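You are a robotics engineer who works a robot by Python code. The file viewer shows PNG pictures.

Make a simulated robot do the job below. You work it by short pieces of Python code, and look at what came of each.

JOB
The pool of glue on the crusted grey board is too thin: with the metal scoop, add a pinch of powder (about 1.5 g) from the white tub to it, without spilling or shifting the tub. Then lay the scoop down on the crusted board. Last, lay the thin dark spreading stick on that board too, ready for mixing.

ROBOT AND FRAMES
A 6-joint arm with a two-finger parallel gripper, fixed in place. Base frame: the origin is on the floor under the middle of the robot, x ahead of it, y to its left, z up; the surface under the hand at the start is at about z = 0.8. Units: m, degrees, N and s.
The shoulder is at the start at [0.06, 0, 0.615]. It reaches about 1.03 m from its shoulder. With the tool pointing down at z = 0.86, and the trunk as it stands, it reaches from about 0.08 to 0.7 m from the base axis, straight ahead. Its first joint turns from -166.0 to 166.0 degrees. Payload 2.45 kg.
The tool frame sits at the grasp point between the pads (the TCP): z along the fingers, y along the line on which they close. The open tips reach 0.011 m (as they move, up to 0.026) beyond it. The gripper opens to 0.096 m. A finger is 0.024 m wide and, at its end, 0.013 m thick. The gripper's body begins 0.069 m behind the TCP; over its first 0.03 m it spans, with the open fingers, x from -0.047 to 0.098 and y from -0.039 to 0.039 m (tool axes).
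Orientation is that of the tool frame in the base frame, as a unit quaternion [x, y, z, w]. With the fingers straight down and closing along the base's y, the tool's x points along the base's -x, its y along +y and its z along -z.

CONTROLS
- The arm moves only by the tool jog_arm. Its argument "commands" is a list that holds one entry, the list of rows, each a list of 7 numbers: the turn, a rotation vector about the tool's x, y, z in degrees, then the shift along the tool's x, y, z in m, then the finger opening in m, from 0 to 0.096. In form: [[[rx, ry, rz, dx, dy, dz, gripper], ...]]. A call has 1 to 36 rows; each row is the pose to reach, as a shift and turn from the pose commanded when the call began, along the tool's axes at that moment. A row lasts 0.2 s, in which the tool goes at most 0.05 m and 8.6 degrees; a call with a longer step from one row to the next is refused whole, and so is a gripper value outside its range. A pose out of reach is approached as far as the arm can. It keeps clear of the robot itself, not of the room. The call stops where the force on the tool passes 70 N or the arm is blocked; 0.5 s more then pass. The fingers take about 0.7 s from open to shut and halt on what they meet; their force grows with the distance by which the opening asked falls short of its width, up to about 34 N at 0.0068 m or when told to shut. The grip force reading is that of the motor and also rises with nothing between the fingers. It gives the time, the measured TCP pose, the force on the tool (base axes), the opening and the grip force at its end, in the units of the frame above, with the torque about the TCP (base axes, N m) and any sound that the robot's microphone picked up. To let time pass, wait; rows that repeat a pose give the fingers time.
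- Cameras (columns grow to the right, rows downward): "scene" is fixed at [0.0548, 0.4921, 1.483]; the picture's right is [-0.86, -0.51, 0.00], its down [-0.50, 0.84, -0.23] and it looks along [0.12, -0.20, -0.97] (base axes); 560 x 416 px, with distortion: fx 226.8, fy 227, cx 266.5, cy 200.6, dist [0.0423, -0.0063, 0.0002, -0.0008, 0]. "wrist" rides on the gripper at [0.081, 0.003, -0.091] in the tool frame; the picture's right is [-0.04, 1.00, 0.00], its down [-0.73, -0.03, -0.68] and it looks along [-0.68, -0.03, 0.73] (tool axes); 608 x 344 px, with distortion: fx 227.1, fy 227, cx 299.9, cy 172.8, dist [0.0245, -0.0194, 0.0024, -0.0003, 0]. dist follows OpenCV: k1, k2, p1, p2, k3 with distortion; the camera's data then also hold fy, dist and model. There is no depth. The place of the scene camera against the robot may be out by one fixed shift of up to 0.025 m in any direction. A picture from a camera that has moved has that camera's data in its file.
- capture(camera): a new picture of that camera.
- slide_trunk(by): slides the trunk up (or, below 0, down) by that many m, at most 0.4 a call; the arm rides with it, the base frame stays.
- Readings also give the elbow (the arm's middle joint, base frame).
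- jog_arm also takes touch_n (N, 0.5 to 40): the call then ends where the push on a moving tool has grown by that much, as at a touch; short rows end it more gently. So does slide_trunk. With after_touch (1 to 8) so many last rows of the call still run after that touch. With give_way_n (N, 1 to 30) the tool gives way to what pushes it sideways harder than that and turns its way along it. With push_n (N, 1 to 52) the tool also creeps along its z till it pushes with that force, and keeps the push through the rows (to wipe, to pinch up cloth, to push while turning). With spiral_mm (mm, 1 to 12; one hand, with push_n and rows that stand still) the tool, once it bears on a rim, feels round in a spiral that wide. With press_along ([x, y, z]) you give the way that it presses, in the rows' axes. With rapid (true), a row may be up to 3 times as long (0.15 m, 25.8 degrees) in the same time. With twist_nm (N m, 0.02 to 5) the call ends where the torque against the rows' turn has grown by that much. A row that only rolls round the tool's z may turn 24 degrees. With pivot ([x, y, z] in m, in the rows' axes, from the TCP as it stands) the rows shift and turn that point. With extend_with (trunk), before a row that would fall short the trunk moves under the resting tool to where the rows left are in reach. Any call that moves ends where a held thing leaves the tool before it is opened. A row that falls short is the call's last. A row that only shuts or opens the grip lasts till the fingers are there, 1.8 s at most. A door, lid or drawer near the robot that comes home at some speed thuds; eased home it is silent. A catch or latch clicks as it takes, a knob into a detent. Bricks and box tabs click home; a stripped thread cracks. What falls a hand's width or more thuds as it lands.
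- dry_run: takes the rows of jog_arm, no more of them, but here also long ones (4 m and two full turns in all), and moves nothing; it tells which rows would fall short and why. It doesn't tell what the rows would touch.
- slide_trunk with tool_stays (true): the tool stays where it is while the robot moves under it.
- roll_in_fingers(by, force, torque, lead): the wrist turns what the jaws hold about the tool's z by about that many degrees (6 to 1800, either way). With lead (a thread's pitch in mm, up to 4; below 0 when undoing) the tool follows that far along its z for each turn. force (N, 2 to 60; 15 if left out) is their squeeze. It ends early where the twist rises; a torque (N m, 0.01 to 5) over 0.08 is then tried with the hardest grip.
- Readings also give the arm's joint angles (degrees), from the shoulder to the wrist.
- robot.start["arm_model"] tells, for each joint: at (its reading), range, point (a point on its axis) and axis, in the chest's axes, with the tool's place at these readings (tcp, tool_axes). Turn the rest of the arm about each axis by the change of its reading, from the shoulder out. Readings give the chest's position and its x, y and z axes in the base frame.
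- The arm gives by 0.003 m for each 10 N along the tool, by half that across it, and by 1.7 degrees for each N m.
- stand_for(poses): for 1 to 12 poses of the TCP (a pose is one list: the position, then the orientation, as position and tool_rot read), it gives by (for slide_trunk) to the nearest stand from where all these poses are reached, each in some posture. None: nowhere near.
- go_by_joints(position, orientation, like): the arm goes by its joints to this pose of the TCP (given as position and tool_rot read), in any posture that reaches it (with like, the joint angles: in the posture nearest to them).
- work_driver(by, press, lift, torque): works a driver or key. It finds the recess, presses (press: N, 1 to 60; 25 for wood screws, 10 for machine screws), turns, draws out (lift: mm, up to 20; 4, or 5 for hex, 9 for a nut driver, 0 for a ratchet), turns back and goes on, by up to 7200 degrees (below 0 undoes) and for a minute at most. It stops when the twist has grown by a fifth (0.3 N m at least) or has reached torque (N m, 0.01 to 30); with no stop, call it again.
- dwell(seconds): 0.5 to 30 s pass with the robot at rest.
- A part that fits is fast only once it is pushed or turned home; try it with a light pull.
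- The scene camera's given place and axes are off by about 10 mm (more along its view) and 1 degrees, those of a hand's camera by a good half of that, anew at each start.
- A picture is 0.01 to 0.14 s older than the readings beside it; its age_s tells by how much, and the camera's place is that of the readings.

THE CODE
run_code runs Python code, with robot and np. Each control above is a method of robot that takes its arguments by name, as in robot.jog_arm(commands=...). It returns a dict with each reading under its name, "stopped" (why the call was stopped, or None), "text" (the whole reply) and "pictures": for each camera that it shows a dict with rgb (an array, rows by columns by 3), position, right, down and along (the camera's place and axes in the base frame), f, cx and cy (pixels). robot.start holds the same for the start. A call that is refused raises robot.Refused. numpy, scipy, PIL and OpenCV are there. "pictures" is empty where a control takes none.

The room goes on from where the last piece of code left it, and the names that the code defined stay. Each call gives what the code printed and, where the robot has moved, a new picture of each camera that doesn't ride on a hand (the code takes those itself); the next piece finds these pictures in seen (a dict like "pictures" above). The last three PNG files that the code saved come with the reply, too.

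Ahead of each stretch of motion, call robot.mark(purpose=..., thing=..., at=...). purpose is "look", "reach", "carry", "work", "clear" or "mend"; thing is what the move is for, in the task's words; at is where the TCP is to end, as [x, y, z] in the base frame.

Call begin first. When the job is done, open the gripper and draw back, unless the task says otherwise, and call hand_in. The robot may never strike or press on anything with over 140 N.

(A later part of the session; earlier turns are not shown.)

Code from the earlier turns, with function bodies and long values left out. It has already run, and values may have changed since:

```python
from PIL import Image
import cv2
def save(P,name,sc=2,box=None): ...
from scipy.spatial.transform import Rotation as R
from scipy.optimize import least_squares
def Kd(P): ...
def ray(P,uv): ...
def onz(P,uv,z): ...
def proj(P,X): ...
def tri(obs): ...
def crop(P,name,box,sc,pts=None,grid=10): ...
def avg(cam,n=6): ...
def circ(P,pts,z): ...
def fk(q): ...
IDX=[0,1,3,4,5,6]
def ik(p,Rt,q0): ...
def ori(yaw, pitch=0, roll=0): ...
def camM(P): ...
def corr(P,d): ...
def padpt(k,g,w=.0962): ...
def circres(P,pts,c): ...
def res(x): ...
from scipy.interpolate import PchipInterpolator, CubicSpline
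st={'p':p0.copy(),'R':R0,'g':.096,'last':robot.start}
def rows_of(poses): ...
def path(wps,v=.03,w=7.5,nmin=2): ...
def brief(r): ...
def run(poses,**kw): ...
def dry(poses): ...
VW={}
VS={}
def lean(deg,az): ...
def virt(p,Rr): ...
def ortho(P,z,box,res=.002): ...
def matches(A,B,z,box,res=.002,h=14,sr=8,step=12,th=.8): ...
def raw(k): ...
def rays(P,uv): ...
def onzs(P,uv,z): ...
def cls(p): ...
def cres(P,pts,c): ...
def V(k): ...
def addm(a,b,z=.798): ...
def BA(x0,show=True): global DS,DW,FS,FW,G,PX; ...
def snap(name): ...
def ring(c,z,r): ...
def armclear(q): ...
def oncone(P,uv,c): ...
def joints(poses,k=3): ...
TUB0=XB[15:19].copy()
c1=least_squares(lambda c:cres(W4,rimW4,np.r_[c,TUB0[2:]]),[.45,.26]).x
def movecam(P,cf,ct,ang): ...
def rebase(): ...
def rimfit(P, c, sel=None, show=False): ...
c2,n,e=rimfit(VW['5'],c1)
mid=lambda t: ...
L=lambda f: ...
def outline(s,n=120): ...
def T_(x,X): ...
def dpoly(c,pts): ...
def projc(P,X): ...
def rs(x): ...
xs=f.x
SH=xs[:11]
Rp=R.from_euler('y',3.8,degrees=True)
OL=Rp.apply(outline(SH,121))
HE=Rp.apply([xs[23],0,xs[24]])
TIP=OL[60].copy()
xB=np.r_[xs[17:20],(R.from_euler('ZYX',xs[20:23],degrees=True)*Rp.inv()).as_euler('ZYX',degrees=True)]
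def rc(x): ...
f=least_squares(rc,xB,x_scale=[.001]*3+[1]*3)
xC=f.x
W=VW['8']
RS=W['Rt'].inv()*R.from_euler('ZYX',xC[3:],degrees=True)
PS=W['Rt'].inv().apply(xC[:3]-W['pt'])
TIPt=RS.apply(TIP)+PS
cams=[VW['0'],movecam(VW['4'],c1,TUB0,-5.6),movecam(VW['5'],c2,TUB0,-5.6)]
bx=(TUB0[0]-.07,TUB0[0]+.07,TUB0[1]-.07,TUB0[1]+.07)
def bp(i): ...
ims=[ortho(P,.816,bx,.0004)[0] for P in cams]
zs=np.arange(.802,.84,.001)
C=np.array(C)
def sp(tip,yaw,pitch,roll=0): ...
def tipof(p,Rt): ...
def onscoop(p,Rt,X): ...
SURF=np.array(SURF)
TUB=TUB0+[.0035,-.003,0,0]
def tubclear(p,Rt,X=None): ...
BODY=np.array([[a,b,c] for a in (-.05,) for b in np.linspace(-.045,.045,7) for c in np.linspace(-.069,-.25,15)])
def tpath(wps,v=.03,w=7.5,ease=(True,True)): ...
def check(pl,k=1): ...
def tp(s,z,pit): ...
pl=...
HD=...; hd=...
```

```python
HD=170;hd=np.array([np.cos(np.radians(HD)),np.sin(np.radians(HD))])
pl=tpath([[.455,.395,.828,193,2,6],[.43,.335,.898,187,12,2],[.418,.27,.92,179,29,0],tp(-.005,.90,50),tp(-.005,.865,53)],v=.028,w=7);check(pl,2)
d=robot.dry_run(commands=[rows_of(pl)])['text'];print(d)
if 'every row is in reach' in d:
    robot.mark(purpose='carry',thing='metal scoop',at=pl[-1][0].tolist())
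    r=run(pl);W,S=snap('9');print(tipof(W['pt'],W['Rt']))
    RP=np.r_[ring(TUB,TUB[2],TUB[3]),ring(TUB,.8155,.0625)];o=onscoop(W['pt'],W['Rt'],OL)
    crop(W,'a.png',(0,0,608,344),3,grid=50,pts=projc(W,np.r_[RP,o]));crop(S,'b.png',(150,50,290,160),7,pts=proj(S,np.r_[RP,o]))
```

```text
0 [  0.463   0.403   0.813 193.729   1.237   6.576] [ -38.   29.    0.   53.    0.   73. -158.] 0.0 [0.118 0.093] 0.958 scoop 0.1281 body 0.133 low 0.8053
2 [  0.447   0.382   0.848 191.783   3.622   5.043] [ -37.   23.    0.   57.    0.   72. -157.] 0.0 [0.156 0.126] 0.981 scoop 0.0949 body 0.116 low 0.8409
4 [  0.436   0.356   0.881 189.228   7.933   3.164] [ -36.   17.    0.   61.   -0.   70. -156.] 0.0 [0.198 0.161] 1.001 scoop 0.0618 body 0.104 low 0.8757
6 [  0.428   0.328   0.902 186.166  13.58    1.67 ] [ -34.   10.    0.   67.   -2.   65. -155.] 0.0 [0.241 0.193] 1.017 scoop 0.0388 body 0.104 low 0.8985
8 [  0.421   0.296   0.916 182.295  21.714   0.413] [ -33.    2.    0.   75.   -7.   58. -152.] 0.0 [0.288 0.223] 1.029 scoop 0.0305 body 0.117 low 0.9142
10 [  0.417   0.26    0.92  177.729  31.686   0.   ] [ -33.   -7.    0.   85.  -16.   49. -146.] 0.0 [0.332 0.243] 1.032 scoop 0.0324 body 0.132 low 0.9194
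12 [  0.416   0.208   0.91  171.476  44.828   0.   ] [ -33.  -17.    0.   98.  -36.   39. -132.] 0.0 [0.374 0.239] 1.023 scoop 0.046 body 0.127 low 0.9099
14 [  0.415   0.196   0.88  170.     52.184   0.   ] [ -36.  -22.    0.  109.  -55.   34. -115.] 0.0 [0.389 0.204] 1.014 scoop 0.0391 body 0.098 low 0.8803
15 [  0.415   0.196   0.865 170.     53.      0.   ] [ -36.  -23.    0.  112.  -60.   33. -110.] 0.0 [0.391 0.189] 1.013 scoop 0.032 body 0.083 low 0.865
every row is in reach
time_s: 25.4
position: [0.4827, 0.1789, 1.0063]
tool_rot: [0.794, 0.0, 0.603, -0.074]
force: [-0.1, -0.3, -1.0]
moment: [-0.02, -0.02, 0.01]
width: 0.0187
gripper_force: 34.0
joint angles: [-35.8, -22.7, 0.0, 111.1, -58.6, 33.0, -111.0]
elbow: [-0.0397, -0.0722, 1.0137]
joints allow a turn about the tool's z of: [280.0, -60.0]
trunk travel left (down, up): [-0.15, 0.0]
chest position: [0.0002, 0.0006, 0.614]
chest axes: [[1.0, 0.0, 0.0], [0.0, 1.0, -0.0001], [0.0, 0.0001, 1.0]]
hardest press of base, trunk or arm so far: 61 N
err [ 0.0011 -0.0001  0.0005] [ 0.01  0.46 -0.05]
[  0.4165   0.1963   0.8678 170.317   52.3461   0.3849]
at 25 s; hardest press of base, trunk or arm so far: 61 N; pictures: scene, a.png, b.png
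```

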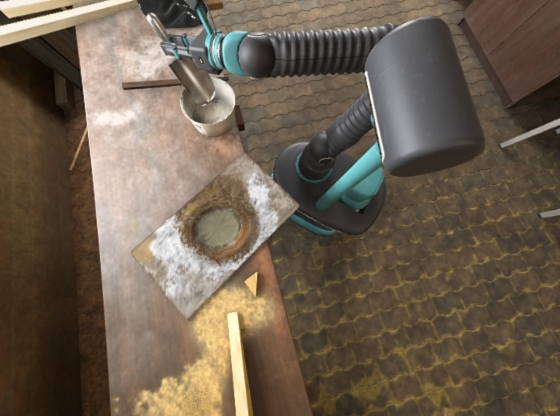

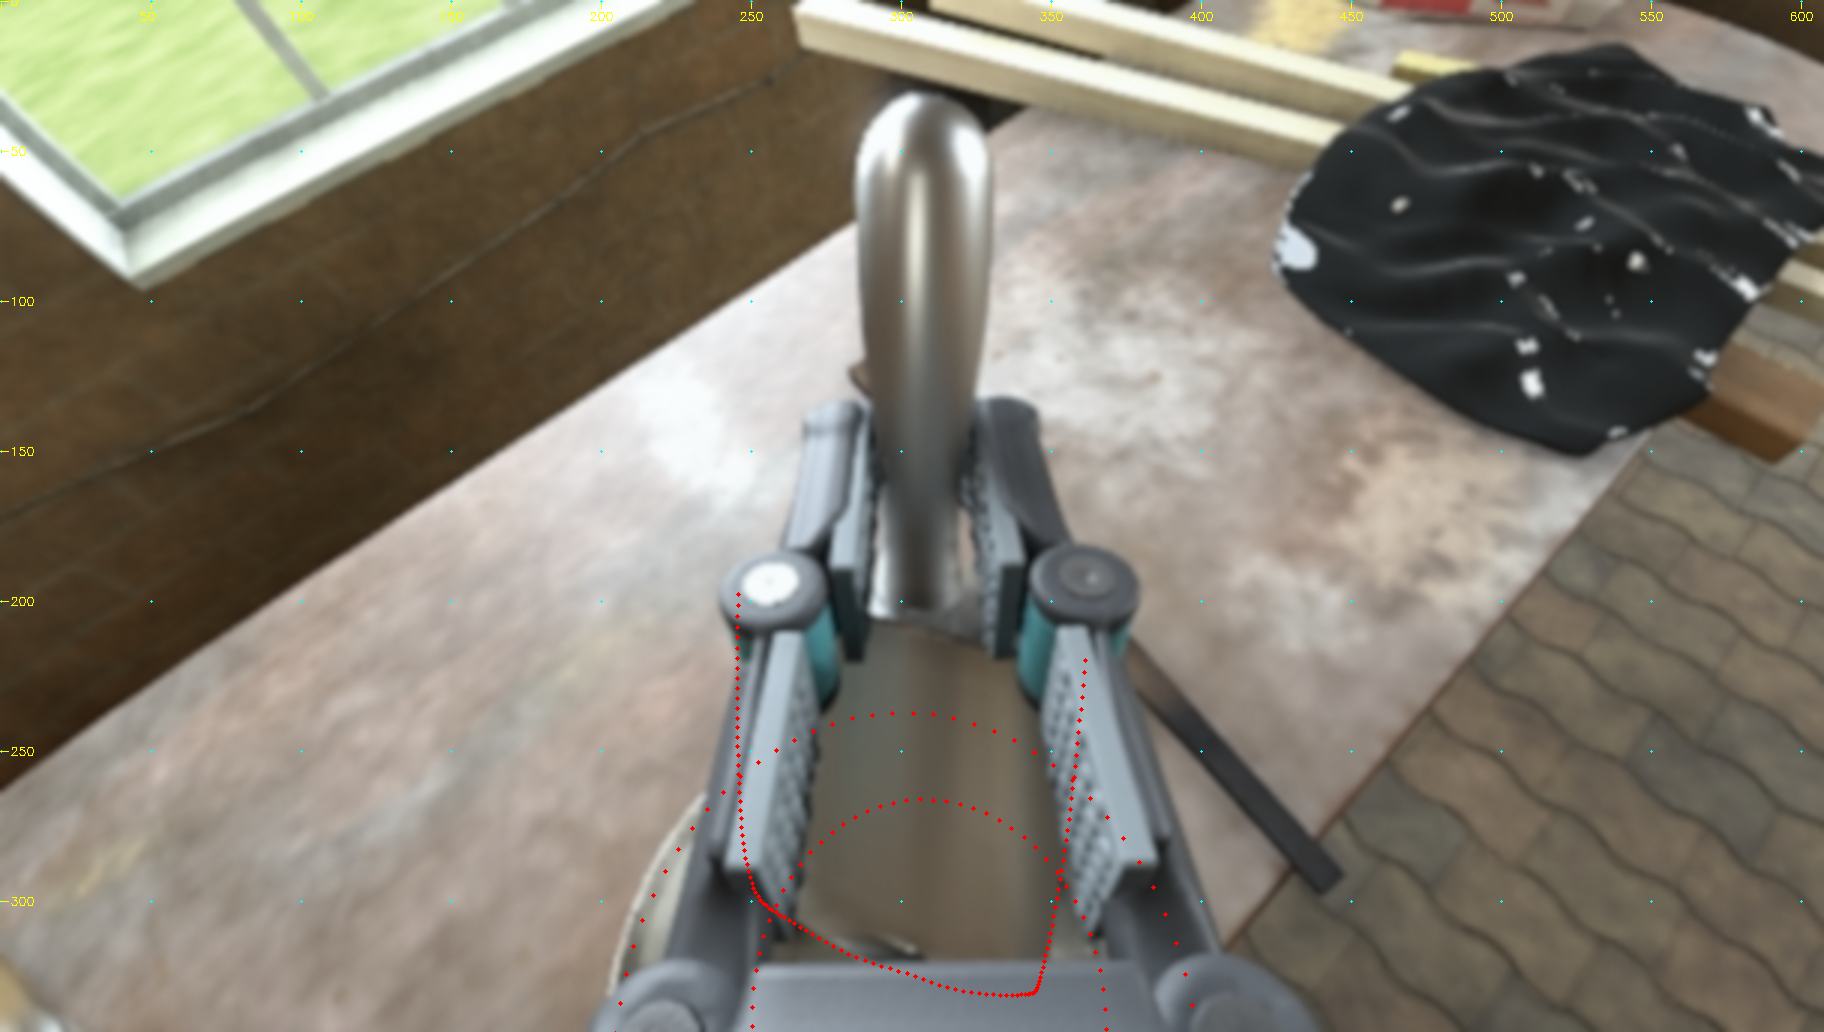

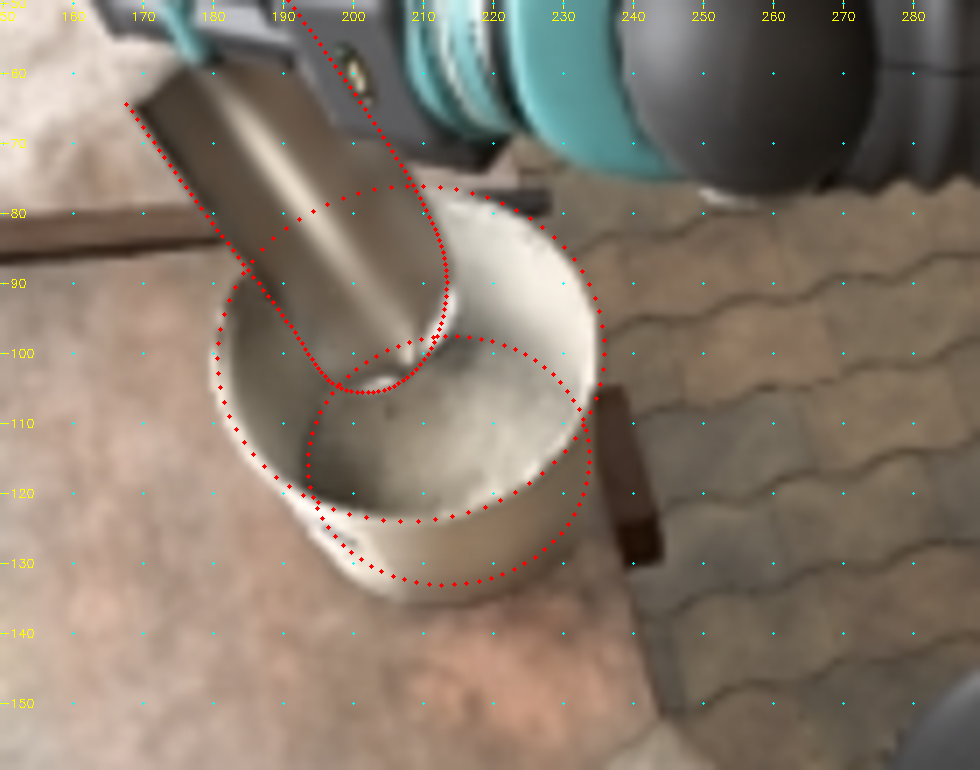

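```python
S=VS['9'];W=VW['9']
pts=[(179.5,102),(181,109),(186,117),(197,122.8),(207,124),(218,122),(228,115.5),(234.8,100),(233,90),(228,83),(220,78.3),(213,76.7)]
c3=least_squares(lambda c:np.r_[cres(S,pts,np.r_[c,TUB0[2:]]),cres(W,[(233,265),(217,288),(207,312),(202,330)],np.r_[c,TUB0[2:]])/2],TUB[:2]).x;print(c3,c3-TUB0[:2])
TUB=np.r_[c3,TUB0[2:]];rim=TUB.copy()
st['p']=W['pt'].copy();st['R']=W['Rt']
for s,z in ((-.005,.816),(0,.8095),(.015,.8095),(.03,.8095),(.04,.812),(.047,.82),(.051,.83),(.053,.84),(.056,.86),(.058,.88)):
    ok=[pit for pit in range(0,70) if all(tubclear(*sp(tp(s,z,k)[:3],HD,k)[:2])>.007 for k in range(pit,pit+12,2))and pit>np.degrees(np.arctan2(TUB[2]-z,s+.075))]
    print(s,z,ok[:1])
```

```text
[0.4129 0.2003] [0.0061 0.0001]
-0.005 0.816 [56]
0 0.8095 [56]
0.015 0.8095 [50]
0.03 0.8095 [45]
0.04 0.812 [41]
0.047 0.82 [36]
0.051 0.83 [32]
0.053 0.84 [28]
0.056 0.86 [19]
0.058 0.88 [10]
at 25 s; hardest press of base, trunk or arm so far: 61 N; pictures: none, as the robot has not moved
```

```python
pl=tpath([tp(.002,.824,54),tp(.010,.8100,52.5),tp(.022,.8097,48.5),tp(.037,.8100,43.5)],v=.009,w=4);check(pl,1)
robot.mark(purpose='work',thing='powder in the white tub',at=pl[-1][0].tolist())
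def look(name,box=(160,55,260,145),sc=10):
    W,S=snap(name);print('tip',tipof(W['pt'],W['Rt']))
    crop(W,'a.png',(220,190,400,344),6,grid=0);crop(S,'b.png',box,sc,grid=0);return W,S
r=run(pl);W,S=look('10')
```

```text
0 [  0.416   0.197   0.864 170.268  52.76    0.325] [ -36.  -23.    0.  111.  -60.   33. -110.] 0.0 [0.394 0.188] 1.014 scoop 0.0314 body 0.081 low 0.8635
1 [  0.416   0.198   0.855 170.179  53.368   0.217] [ -37.  -23.    0.  113.  -63.   32. -107.] 0.0 [0.395 0.18 ] 1.013 scoop 0.0276 body 0.073 low 0.8551
2 [  0.415   0.198   0.846 170.097  53.764   0.118] [ -37.  -23.    0.  115.  -66.   32. -103.] 0.0 [0.396 0.172] 1.012 scoop 0.0235 body 0.064 low 0.846
3 [  0.414   0.199   0.837 170.038  53.946   0.046] [ -37.  -23.    0.  116.  -68.   32. -101.] 0.0 [0.396 0.164] 1.012 scoop 0.02 body 0.055 low 0.8372
4 [  0.412   0.2     0.829 170.005  53.997   0.006] [-38. -24.   0. 118. -70.  32. -98.] 0.0 [0.397 0.157] 1.011 scoop 0.0164 body 0.047 low 0.8287
5 [  0.41    0.201   0.82  170.     53.887   0.   ] [-38. -24.   0. 119. -72.  32. -96.] 0.0 [0.397 0.151] 1.011 scoop 0.013 body 0.038 low 0.8199
6 [  0.405   0.202   0.811 170.     52.964   0.   ] [-38. -24.   0. 120. -72.  32. -95.] 0.0 [0.398 0.146] 1.01 scoop 0.0099 body 0.029 low 0.8111
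7 [  0.398   0.203   0.81  170.     50.85    0.   ] [-38. -24.   0. 120. -68.  32. -99.] 0.0 [0.398 0.149] 1.01 scoop 0.0107 body 0.028 low 0.8098
8 [  0.388   0.205   0.81  170.     47.559   0.   ] [ -38.  -24.    0.  119.  -60.   33. -104.] 0.0 [0.397 0.154] 1.011 scoop 0.011 body 0.027 low 0.8097
9 [  0.38    0.206   0.81  170.     44.853   0.   ] [ -38.  -24.    0.  118.  -55.   34. -109.] 0.0 [0.396 0.158] 1.011 scoop 0.0112 body 0.026 low 0.8098
10 [  0.376   0.207   0.81  170.     43.5     0.   ] [ -38.  -23.    0.  117.  -52.   35. -111.] 0.0 [0.396 0.16 ] 1.012 scoop 0.0108 body 0.026 low 0.81
time_s: 27.8
position: [0.4626, 0.1842, 0.9356]
tool_rot: [0.835, -0.015, 0.543, -0.086]
force: [1.3, -0.5, -0.2]
moment: [-0.04, -0.02, -0.06]
width: 0.0187
gripper_force: 34.0
joint angles: [-37.9, -23.7, 0.0, 117.9, -53.6, 34.6, -109.0]
elbow: [-0.0442, -0.0822, 1.0121]
joints allow a turn about the tool's z of: [280.0, -60.0]
trunk travel left (down, up): [-0.15, 0.0]
chest position: [0.0002, 0.0006, 0.614]
chest axes: [[1.0, 0.0, -0.0001], [0.0, 1.0, -0.0001], [0.0001, 0.0001, 1.0]]
hardest press of base, trunk or arm so far: 61 N
err [-0.0022 -0.0013 -0.002 ] [ 0.13 -0.46 -0.09]
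tip [  0.3762   0.2068   0.809  169.7325  43.6926  -0.2002]
at 34 s; hardest press of base, trunk or arm so far: 61 N; pictures: scene, a.png, b.png
```

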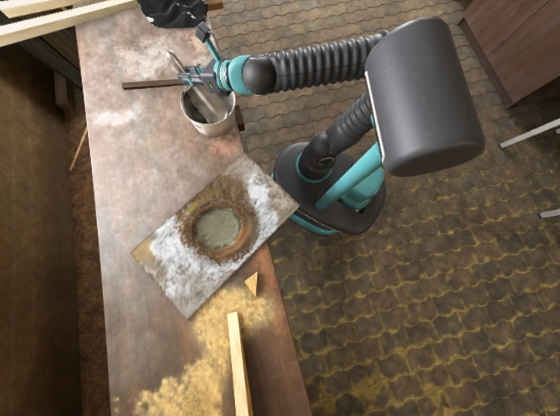

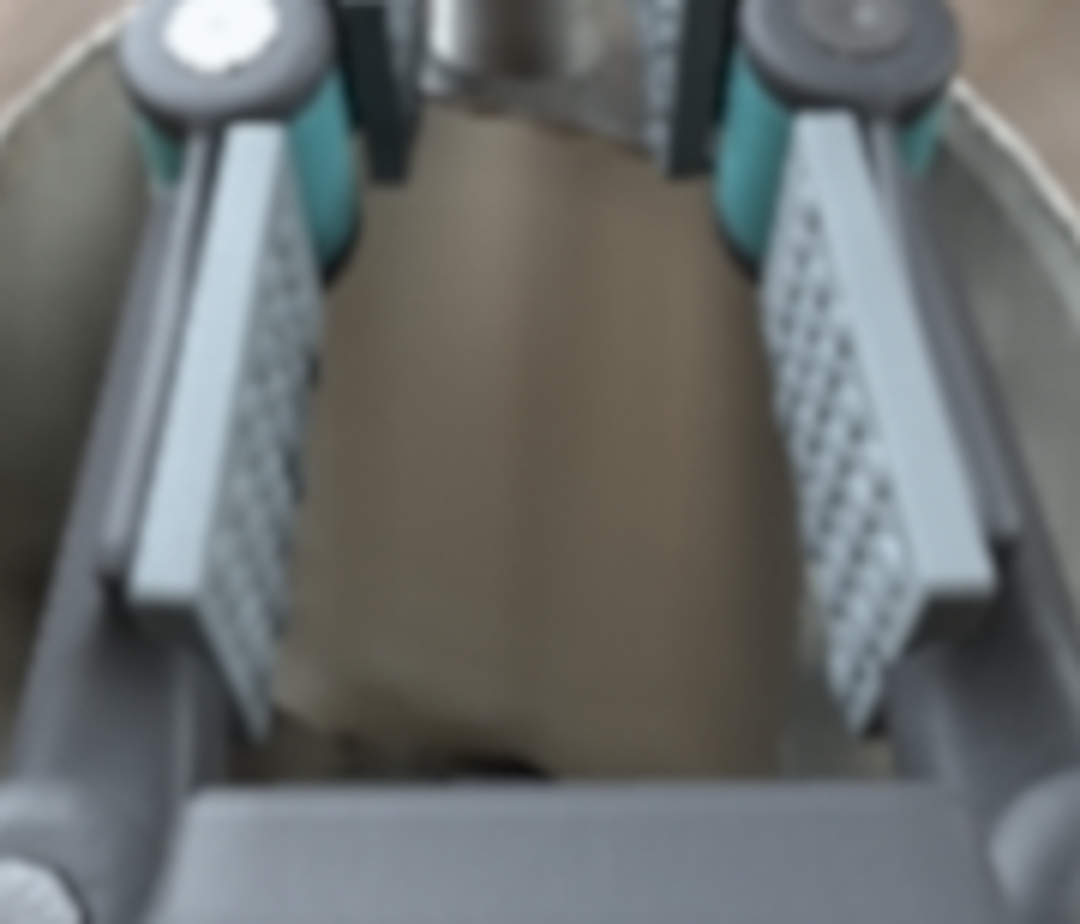

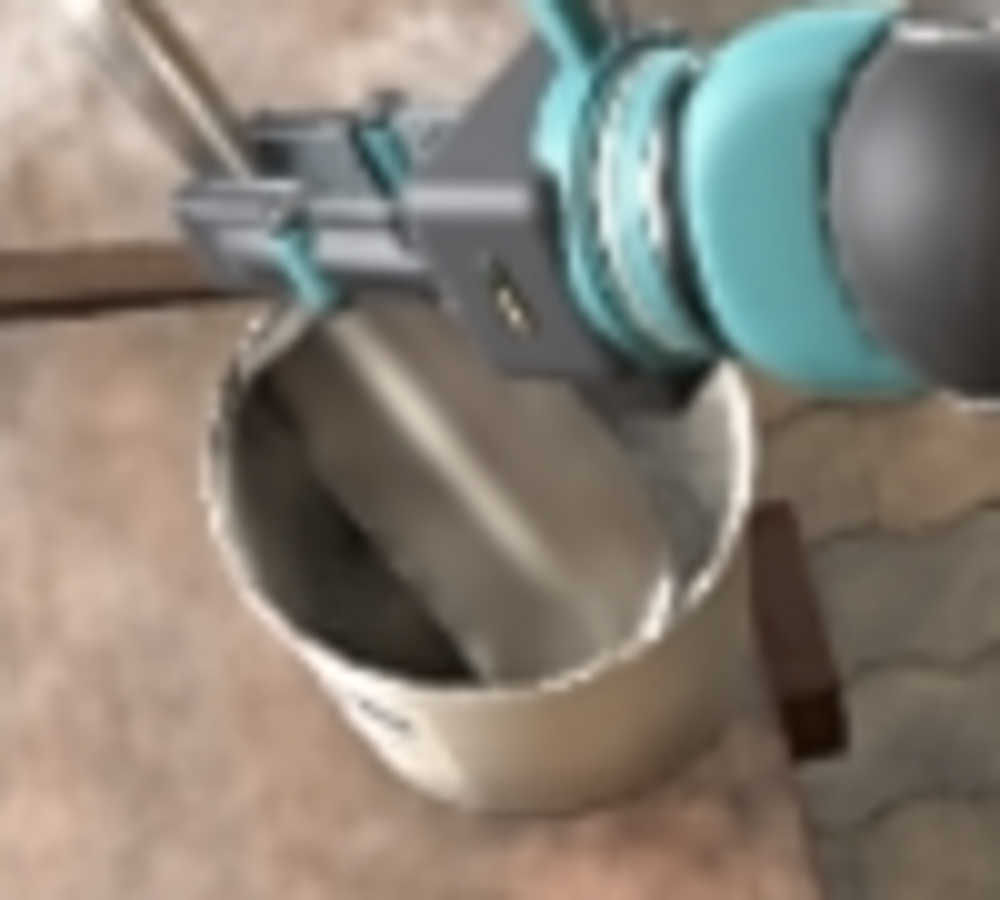

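```python
pl=tpath([tp(.045,.815,38.5),tp(.050,.826,33.5),tp(.053,.84,28),tp(.055,.86,19.5),tp(.054,.88,11),tp(.045,.903,2)],v=.014,w=6);check(pl,1)
robot.mark(purpose='work',thing='powder in the white tub',at=pl[-1][0].tolist())
r=run(pl);W,S=look('11')
```

```text
0 [  0.372   0.207   0.812 170.     40.902   0.   ] [ -37.  -23.    0.  116.  -47.   36. -115.] 0.0 [0.395 0.163] 1.013 scoop 0.0099 body 0.027 low 0.812
1 [  0.366   0.209   0.82  170.     35.829   0.   ] [ -35.  -21.    0.  112.  -36.   38. -124.] 0.0 [0.391 0.173] 1.016 scoop 0.0092 body 0.033 low 0.8203
2 [  0.362   0.209   0.833 170.     30.569   0.   ] [ -32.  -19.    0.  108.  -26.   42. -132.] 0.0 [0.384 0.186] 1.02 scoop 0.0088 body 0.042 low 0.8331
3 [  0.36    0.21    0.847 170.     25.233   0.   ] [ -30.  -17.    0.  104.  -18.   47. -138.] 0.0 [0.376 0.199] 1.024 scoop 0.0087 body 0.051 low 0.8457
4 [  0.359   0.21    0.86  170.     19.517   0.   ] [ -27.  -14.    0.   99.  -11.   52. -143.] 0.0 [0.366 0.211] 1.027 scoop 0.0088 body 0.059 low 0.8579
5 [  0.359   0.21    0.873 170.     13.754   0.   ] [ -24.  -11.    0.   95.   -5.   58. -147.] 0.0 [0.354 0.219] 1.03 scoop 0.0084 body 0.066 low 0.8699
6 [  0.361   0.209   0.886 170.      8.428   0.   ] [ -22.   -8.    0.   91.   -1.   64. -150.] 0.0 [0.341 0.224] 1.031 scoop 0.0095 body 0.072 low 0.8813
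7 [  0.366   0.209   0.898 170.      4.045   0.   ] [ -20.   -5.    0.   87.    2.   69. -151.] 0.0 [0.327 0.226] 1.032 scoop 0.0107 body 0.077 low 0.891
8 [  0.369   0.208   0.903 170.      2.      0.   ] [ -20.   -4.    0.   85.    3.   71. -152.] 0.0 [0.32  0.226] 1.032 scoop 0.0116 body 0.08 low 0.8957
time_s: 37.2
position: [0.5155, 0.1755, 0.9395]
tool_rot: [0.965, -0.074, 0.215, -0.129]
force: [-0.3, -1.2, -1.7]
moment: [0.0, -0.03, 0.03]
width: 0.0187
gripper_force: 33.7
joint angles: [-19.4, -4.4, 0.0, 85.4, 3.7, 70.1, -152.1]
elbow: [0.0681, 0.0003, 1.0335]
joints allow a turn about the tool's z of: [320.0, -20.0]
trunk travel left (down, up): [-0.15, 0.0]
chest position: [0.0003, 0.0006, 0.614]
chest axes: [[1.0, 0.0, -0.0001], [0.0, 1.0, -0.0002], [0.0001, 0.0002, 1.0]]
hardest press of base, trunk or arm so far: 61 N
err [-0.0022 -0.0007  0.001 ] [ 0.22 -0.46  0.24]
tip [  0.3664   0.207    0.9022 170.3901   2.2916  -0.2685]
at 37 s; hardest press of base, trunk or arm so far: 61 N; pictures: scene, a.png, b.png
```

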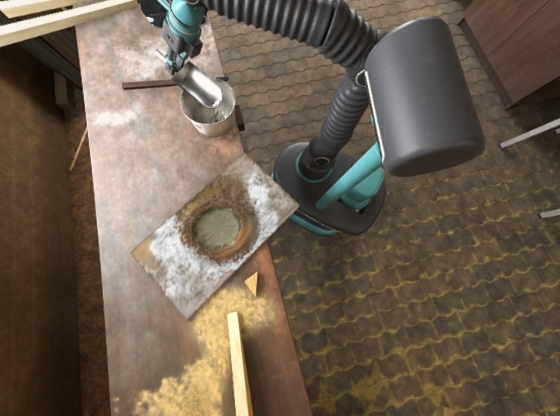

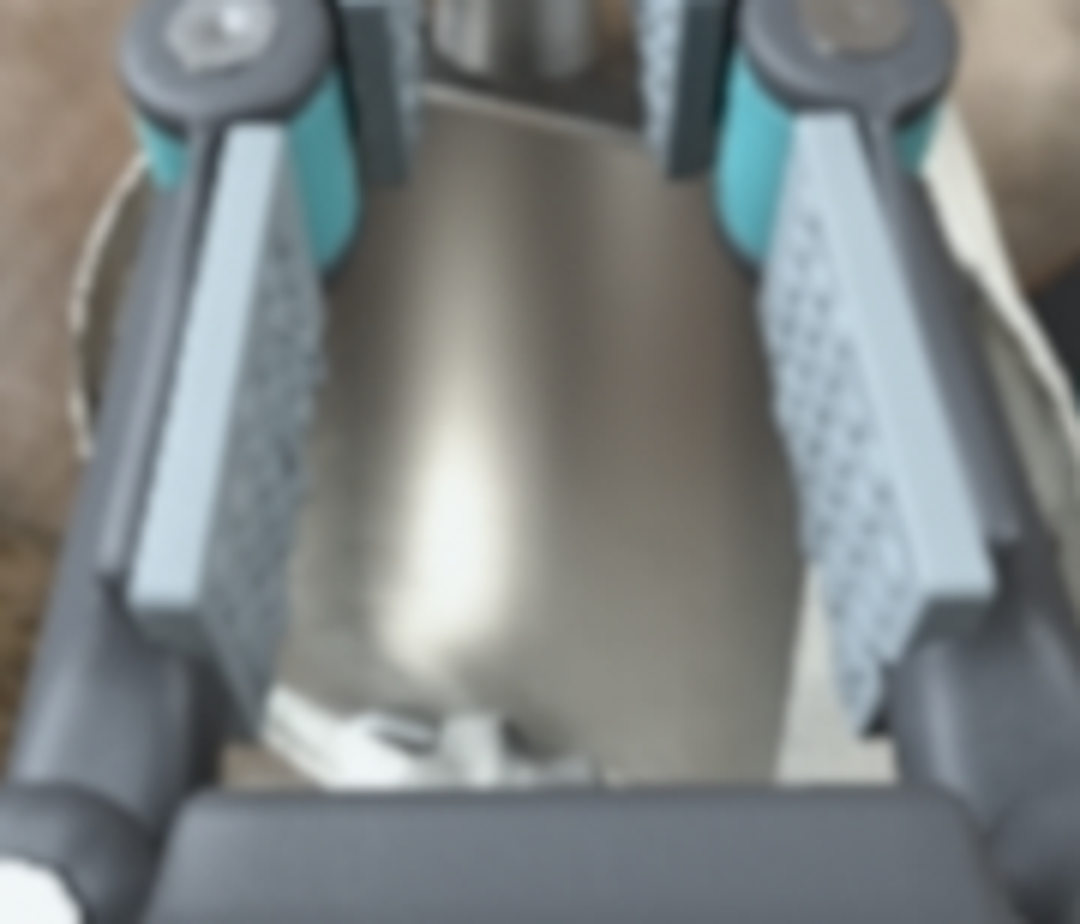

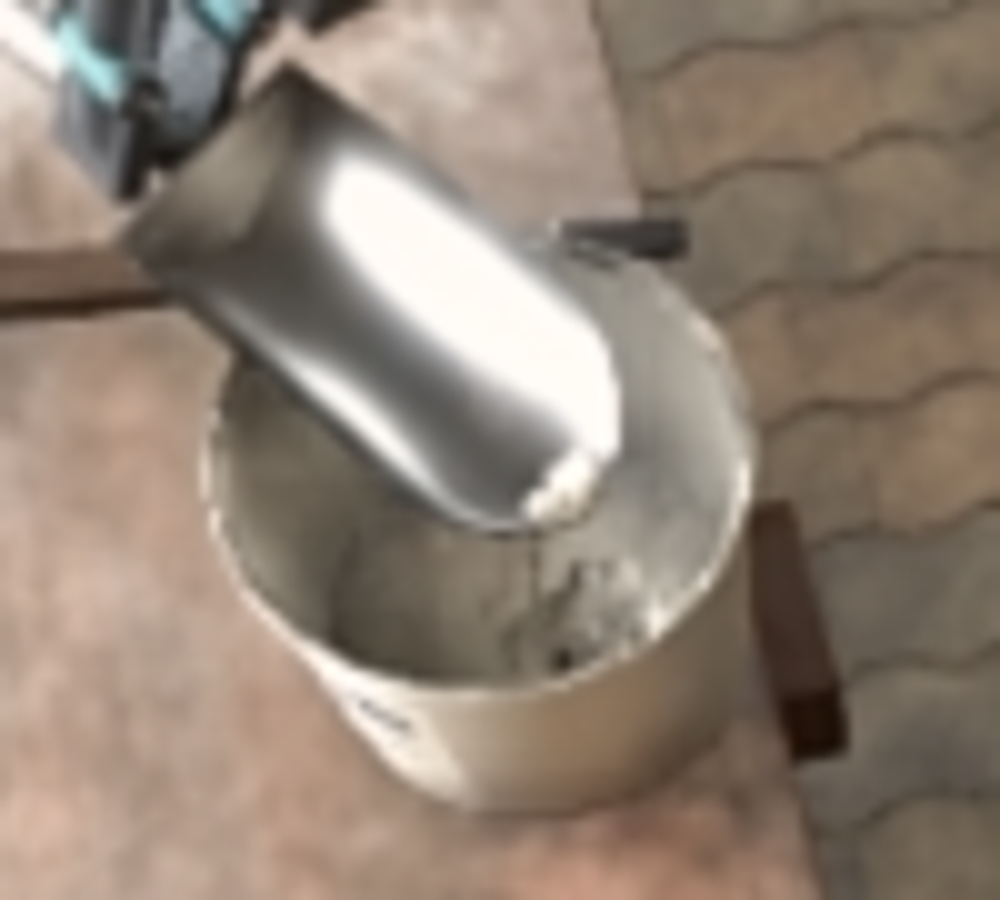

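```python
def deconv(P,sig,it=25):
    a=(P['rgb'].astype(np.float32)/255)**1.0+1e-3;u=a.copy()
    for i in range(it): u*=cv2.GaussianBlur(a/cv2.GaussianBlur(u,(0,0),sig),(0,0),sig)
    return dict(P,rgb=(u*235).clip(0,255).astype(np.uint8))
Wa=avg('wrist',20);Sa=avg('scene',20)
crop(deconv(Wa,1.1),'a.png',(255,290,345,330),14,grid=10);crop(Sa,'b.png',(200,90,235,128),24,grid=5)
print(np.linalg.norm(onscoop(W['pt'],W['Rt'],TIP)-W['position']),proj(W,onscoop(W['pt'],W['Rt'],np.array([TIP,[.125,0,.003],[.125,0,.013],[.125,.01,.003],[.125,-.01,.003],[.115,0,0]]))))
print(proj(S,onscoop(W['pt'],W['Rt'],np.array([TIP,[.125,0,.003],[.125,0,.013],[.125,.01,.003],[.125,-.01,.003],[.115,0,0]]))))
```

```text
0.24331304935766476 [[301.902  324.1313]
 [303.8961 311.98  ]
 [300.6945 322.5542]
 [314.7992 315.3841]
 [293.2661 308.6685]
 [305.3091 300.9756]]
[[218.7664 105.8935]
 [216.6655 105.1148]
 [216.0677 102.7851]
 [219.1332 102.7382]
 [214.1817 107.5042]
 [214.1441 103.6072]]
at 37 s; hardest press of base, trunk or arm so far: 61 N; pictures: a.png, b.png
```

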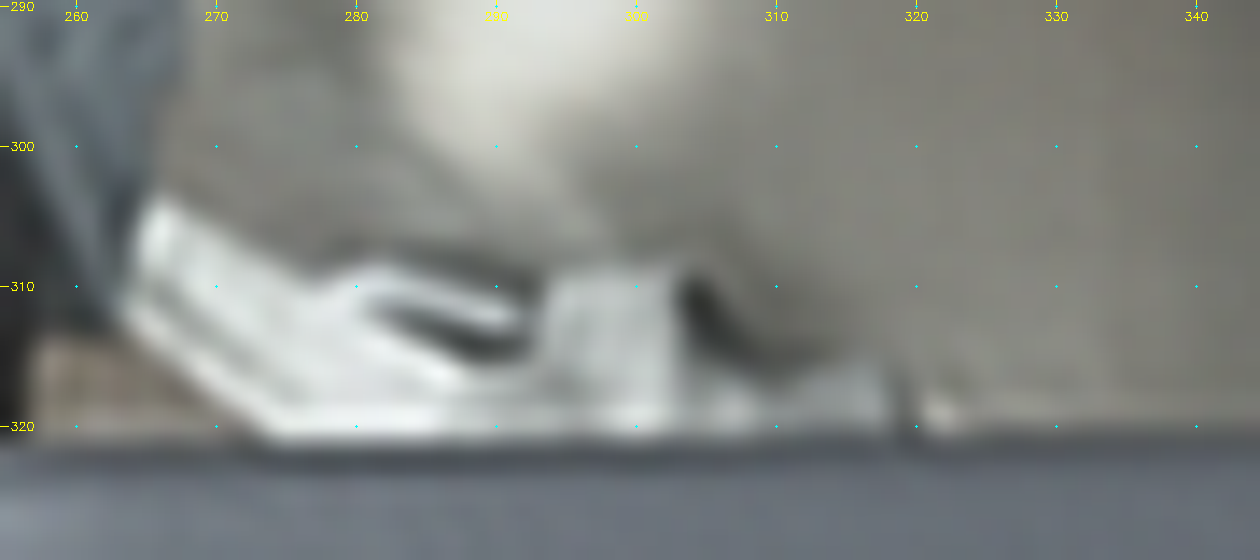

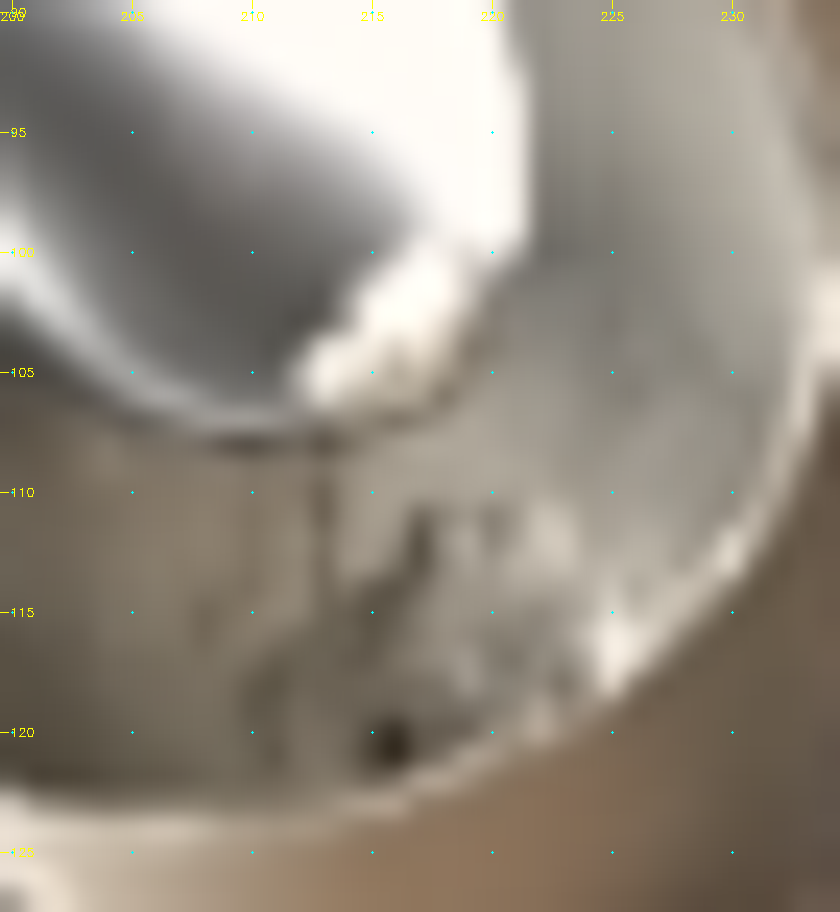

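```python
pl=tpath([tp(.04,.94,-11),tp(.032,.985,-28)],v=.018,w=6);check(pl,2)
robot.mark(purpose='work',thing='powder in the metal scoop',at=pl[-1][0].tolist())
r=run(pl);W,S=look('12',box=(160,45,250,135),sc=11)
```

```text
0 [  0.369   0.208   0.91  170.     -0.368   0.   ] [ -19.   -2.    0.   83.    5.   74. -152.] 0.0 [0.314 0.226] 1.031 scoop 0.0136 body 0.083 low 0.901
2 [  0.373   0.207   0.938 170.    -10.368   0.   ] [ -16.    3.    0.   74.   10.   85. -152.] 0.0 [0.284 0.222] 1.027 scoop 0.0208 body 0.096 low 0.9066
4 [  0.378   0.206   0.967 170.    -20.895   0.   ] [ -14.    9.    0.   66.   15.   97. -151.] 0.0 [0.252 0.209] 1.018 scoop 0.0257 body 0.107 low 0.9121
6 [  0.381   0.206   0.985 170.    -28.      0.   ] [ -13.   13.    0.   62.   18.  104. -149.] 0.0 [0.232 0.198] 1.011 scoop 0.0288 body 0.113 low 0.9161
time_s: 39.2
position: [0.5269, 0.1729, 0.9397]
tool_rot: [0.982, -0.114, -0.042, -0.148]
force: [0.9, 0.6, -0.8]
moment: [-0.02, -0.1, -0.01]
width: 0.0187
gripper_force: 34.0
joint angles: [-12.5, 12.4, 0.0, 62.7, 18.2, 103.1, -149.8]
elbow: [0.1837, 0.0273, 1.0107]
joints allow a turn about the tool's z of: [320.0, -20.0]
trunk travel left (down, up): [-0.15, 0.0]
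chest position: [0.0002, 0.0006, 0.614]
chest axes: [[1.0, 0.0, -0.0001], [0.0, 1.0, -0.0002], [0.0001, 0.0002, 1.0]]
hardest press of base, trunk or arm so far: 61 N
err [-0.001  -0.0015  0.0002] [ 0.16 -0.42  0.09]
tip [  0.3803   0.2039   0.9832 170.3629 -27.5841  -0.2575]
at 40 s; hardest press of base, trunk or arm so far: 61 N; pictures: scene, a.png, b.png
```

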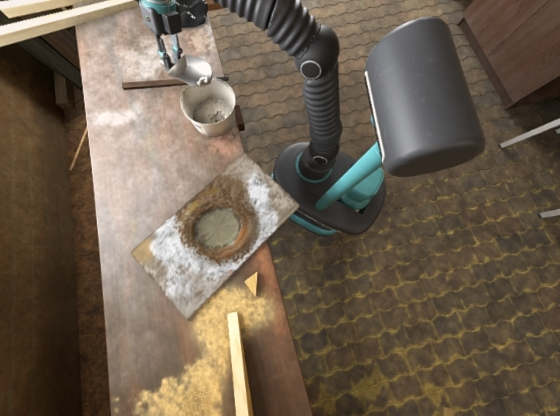

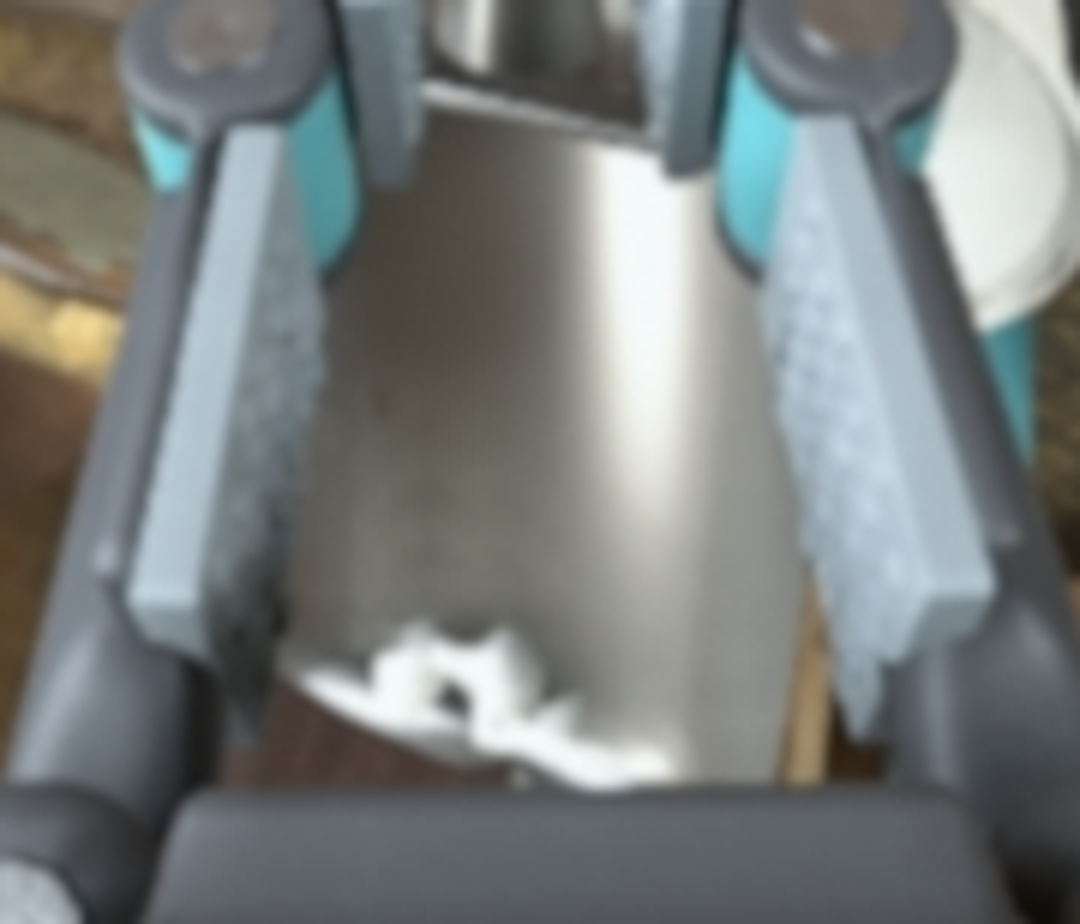

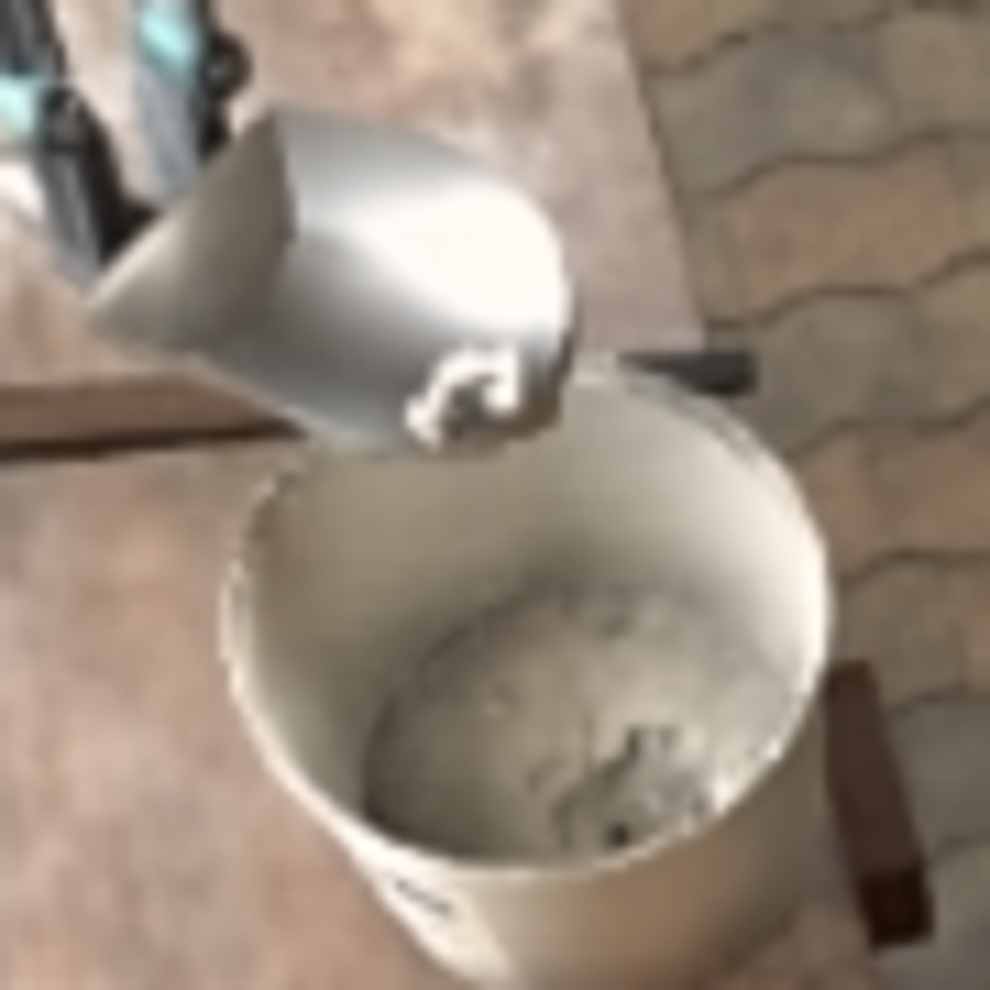

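```python
def floorview(P,h=.003,res=.0001,x0=.06,x1=.14):
    X,Y=np.meshgrid(np.arange(x0,x1,res),np.arange(-.035,.035,res),indexing='ij')
    Z=h+np.where(X<.112,0,.0081*((X-.112)/.0218)**2)+.032*(1-np.sqrt(1-(Y/.037)**2))*.8
    uv=proj(P,onscoop(P['pt'],P['Rt'],np.c_[X.ravel(),Y.ravel(),Z.ravel()])).reshape(*X.shape,2).astype(np.float32)
    im=cv2.remap(P['rgb'],uv[...,0],uv[...,1],cv2.INTER_CUBIC);k=int(round(.01/res))
    for i in range(0,im.shape[0],k):
        for j in range(k//2,im.shape[1],k): cv2.circle(im,(j,i),2,(255,0,0),-1)
    return im
Wa=dict(W,rgb=avg('wrist',16)['rgb']);Sa=dict(S,rgb=avg('scene',16)['rgb'])
Image.fromarray(np.hstack([floorview(deconv(Wa,1.0,15)),floorview(Sa)])).save('a.png')
g=deconv(Wa,1.0,15);g['rgb']=((g['rgb']/255.)**2.2*255).astype(np.uint8)
crop(g,'b.png',(262,280,342,325),16,grid=10);crop(Sa,'c.png',(188,66,218,92),30,grid=5)
```

```text
at 40 s; hardest press of base, trunk or arm so far: 61 N; pictures: a.png, b.png, c.png
```

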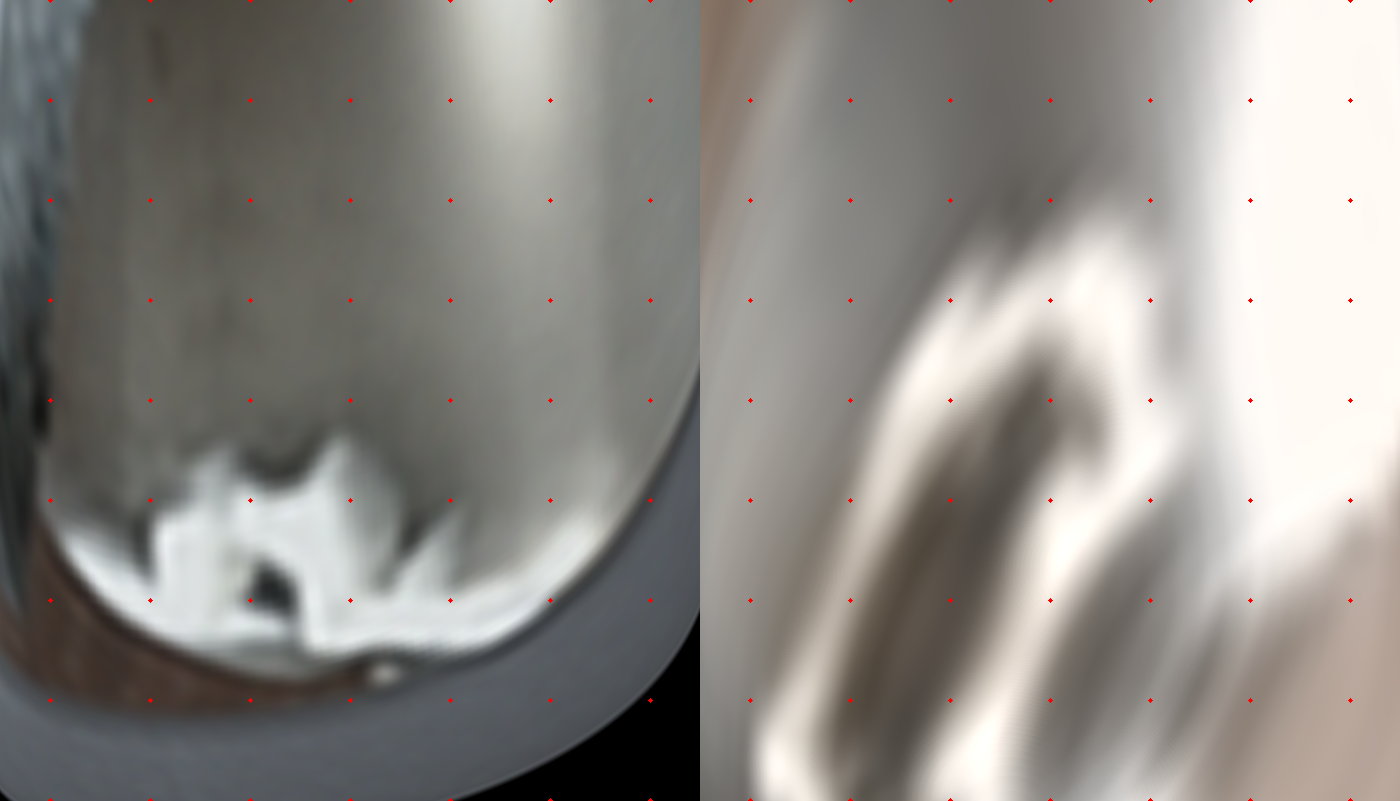

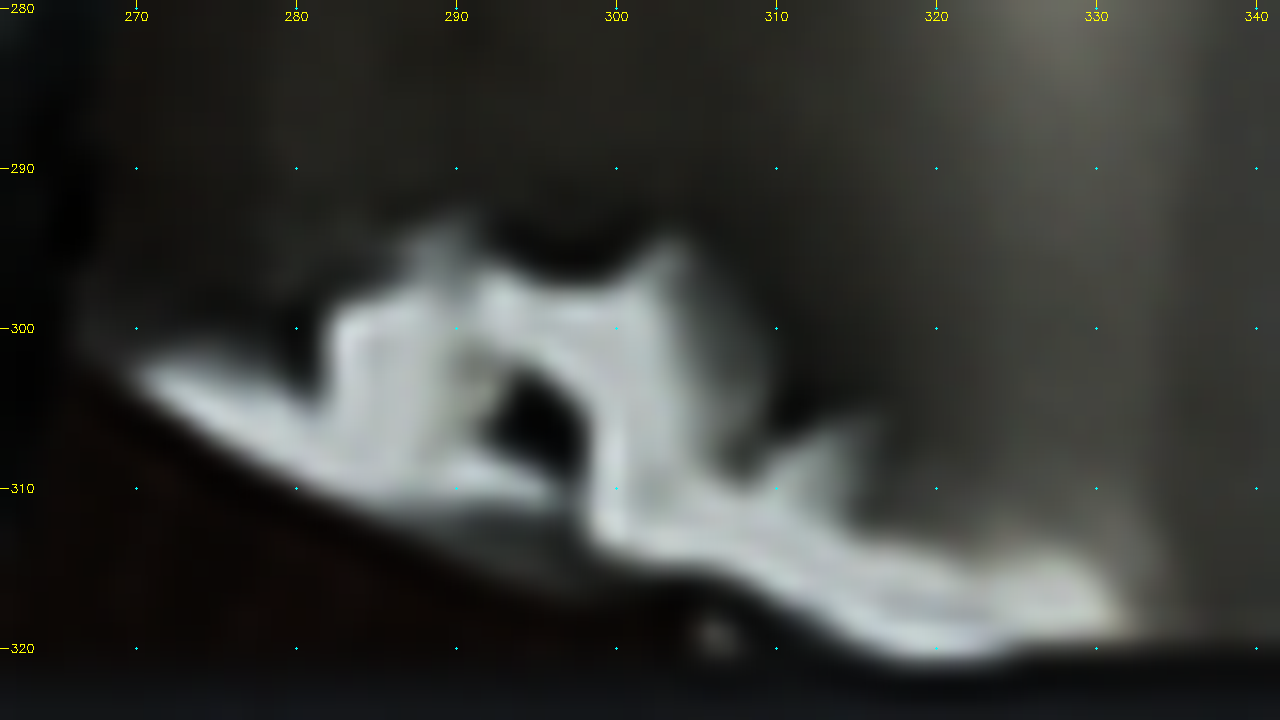

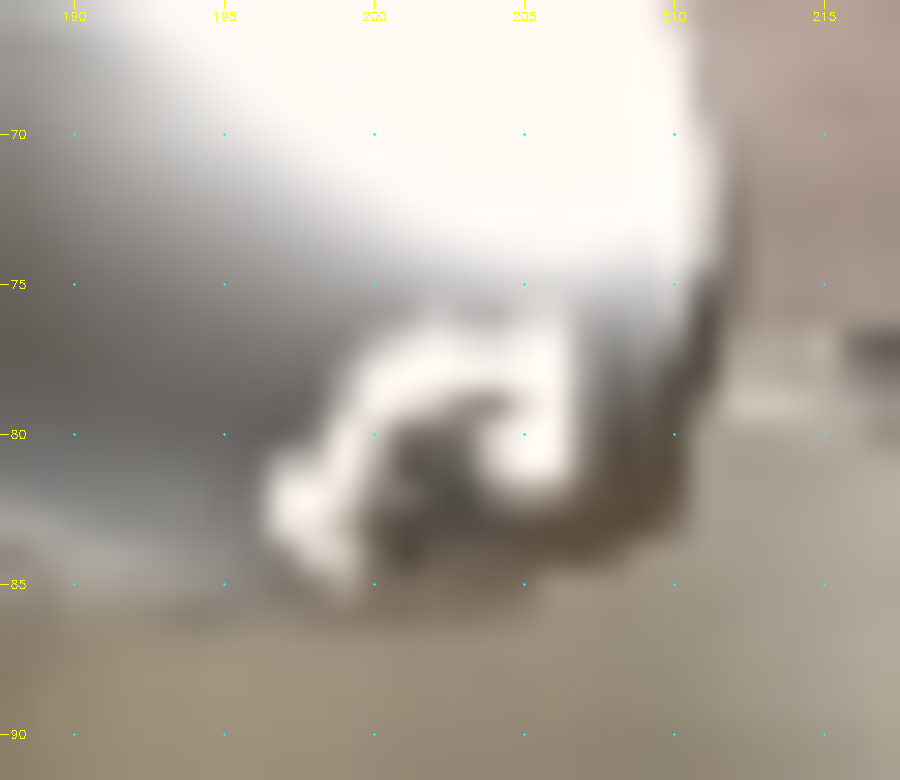

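```python
def planeview(P,h,res=.00017,x0=.09,x1=.145):
    X,Y=np.meshgrid(np.arange(x0,x1,res),np.arange(-.03,.03,res),indexing='ij')
    uv=proj(P,onscoop(P['pt'],P['Rt'],np.c_[X.ravel(),Y.ravel(),np.full(X.size,h)])).reshape(*X.shape,2).astype(np.float32)
    im=cv2.remap(P['rgb'],uv[...,0],uv[...,1],cv2.INTER_CUBIC)
    for i in np.arange(0,.056,.01):
        for j in np.arange(0,.061,.01): cv2.circle(im,(int(j/res),int(i/res)),2,(255,0,0),-1)
    cv2.putText(im,str(h),(5,20),0,.6,(0,255,255),2)
    return im
hs=(.003,.006,.009,.012)
g11=deconv(VW['11'],1.0,10)
Image.fromarray(np.vstack([np.hstack([planeview(P,h) for h in hs]) for P in (g,Sa,g11,VS['11'])])).save('a.png')
for P in (Wa,Sa,VS['11']):
    v=(P['Rt']*RS).inv().apply(P['position']-onscoop(P['pt'],P['Rt'],[.12,0,0]));print(v/np.linalg.norm(v))
crop(Sa,'b.png',(160,50,220,95),20,grid=5,pts=proj(Sa,onscoop(Sa['pt'],Sa['Rt'],OL)))
w6=deconv(VW['6'],1.0,8);a=w6['rgb'].astype(np.float32).mean(2);a=a/cv2.GaussianBlur(a,(0,0),8);w6['rgb']=np.dstack([((a-1)*700+128).clip(0,255).astype(np.uint8)]*3)
crop(w6,'c.png',(310,0,490,180),6,grid=0)
```

```text
[-0.7873  0.1309  0.6025]
[ 0.8492 -0.3575  0.3888]
[ 0.485  -0.3323  0.8089]
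at 40 s; hardest press of base, trunk or arm so far: 61 N; pictures: a.png, b.png, c.png
```

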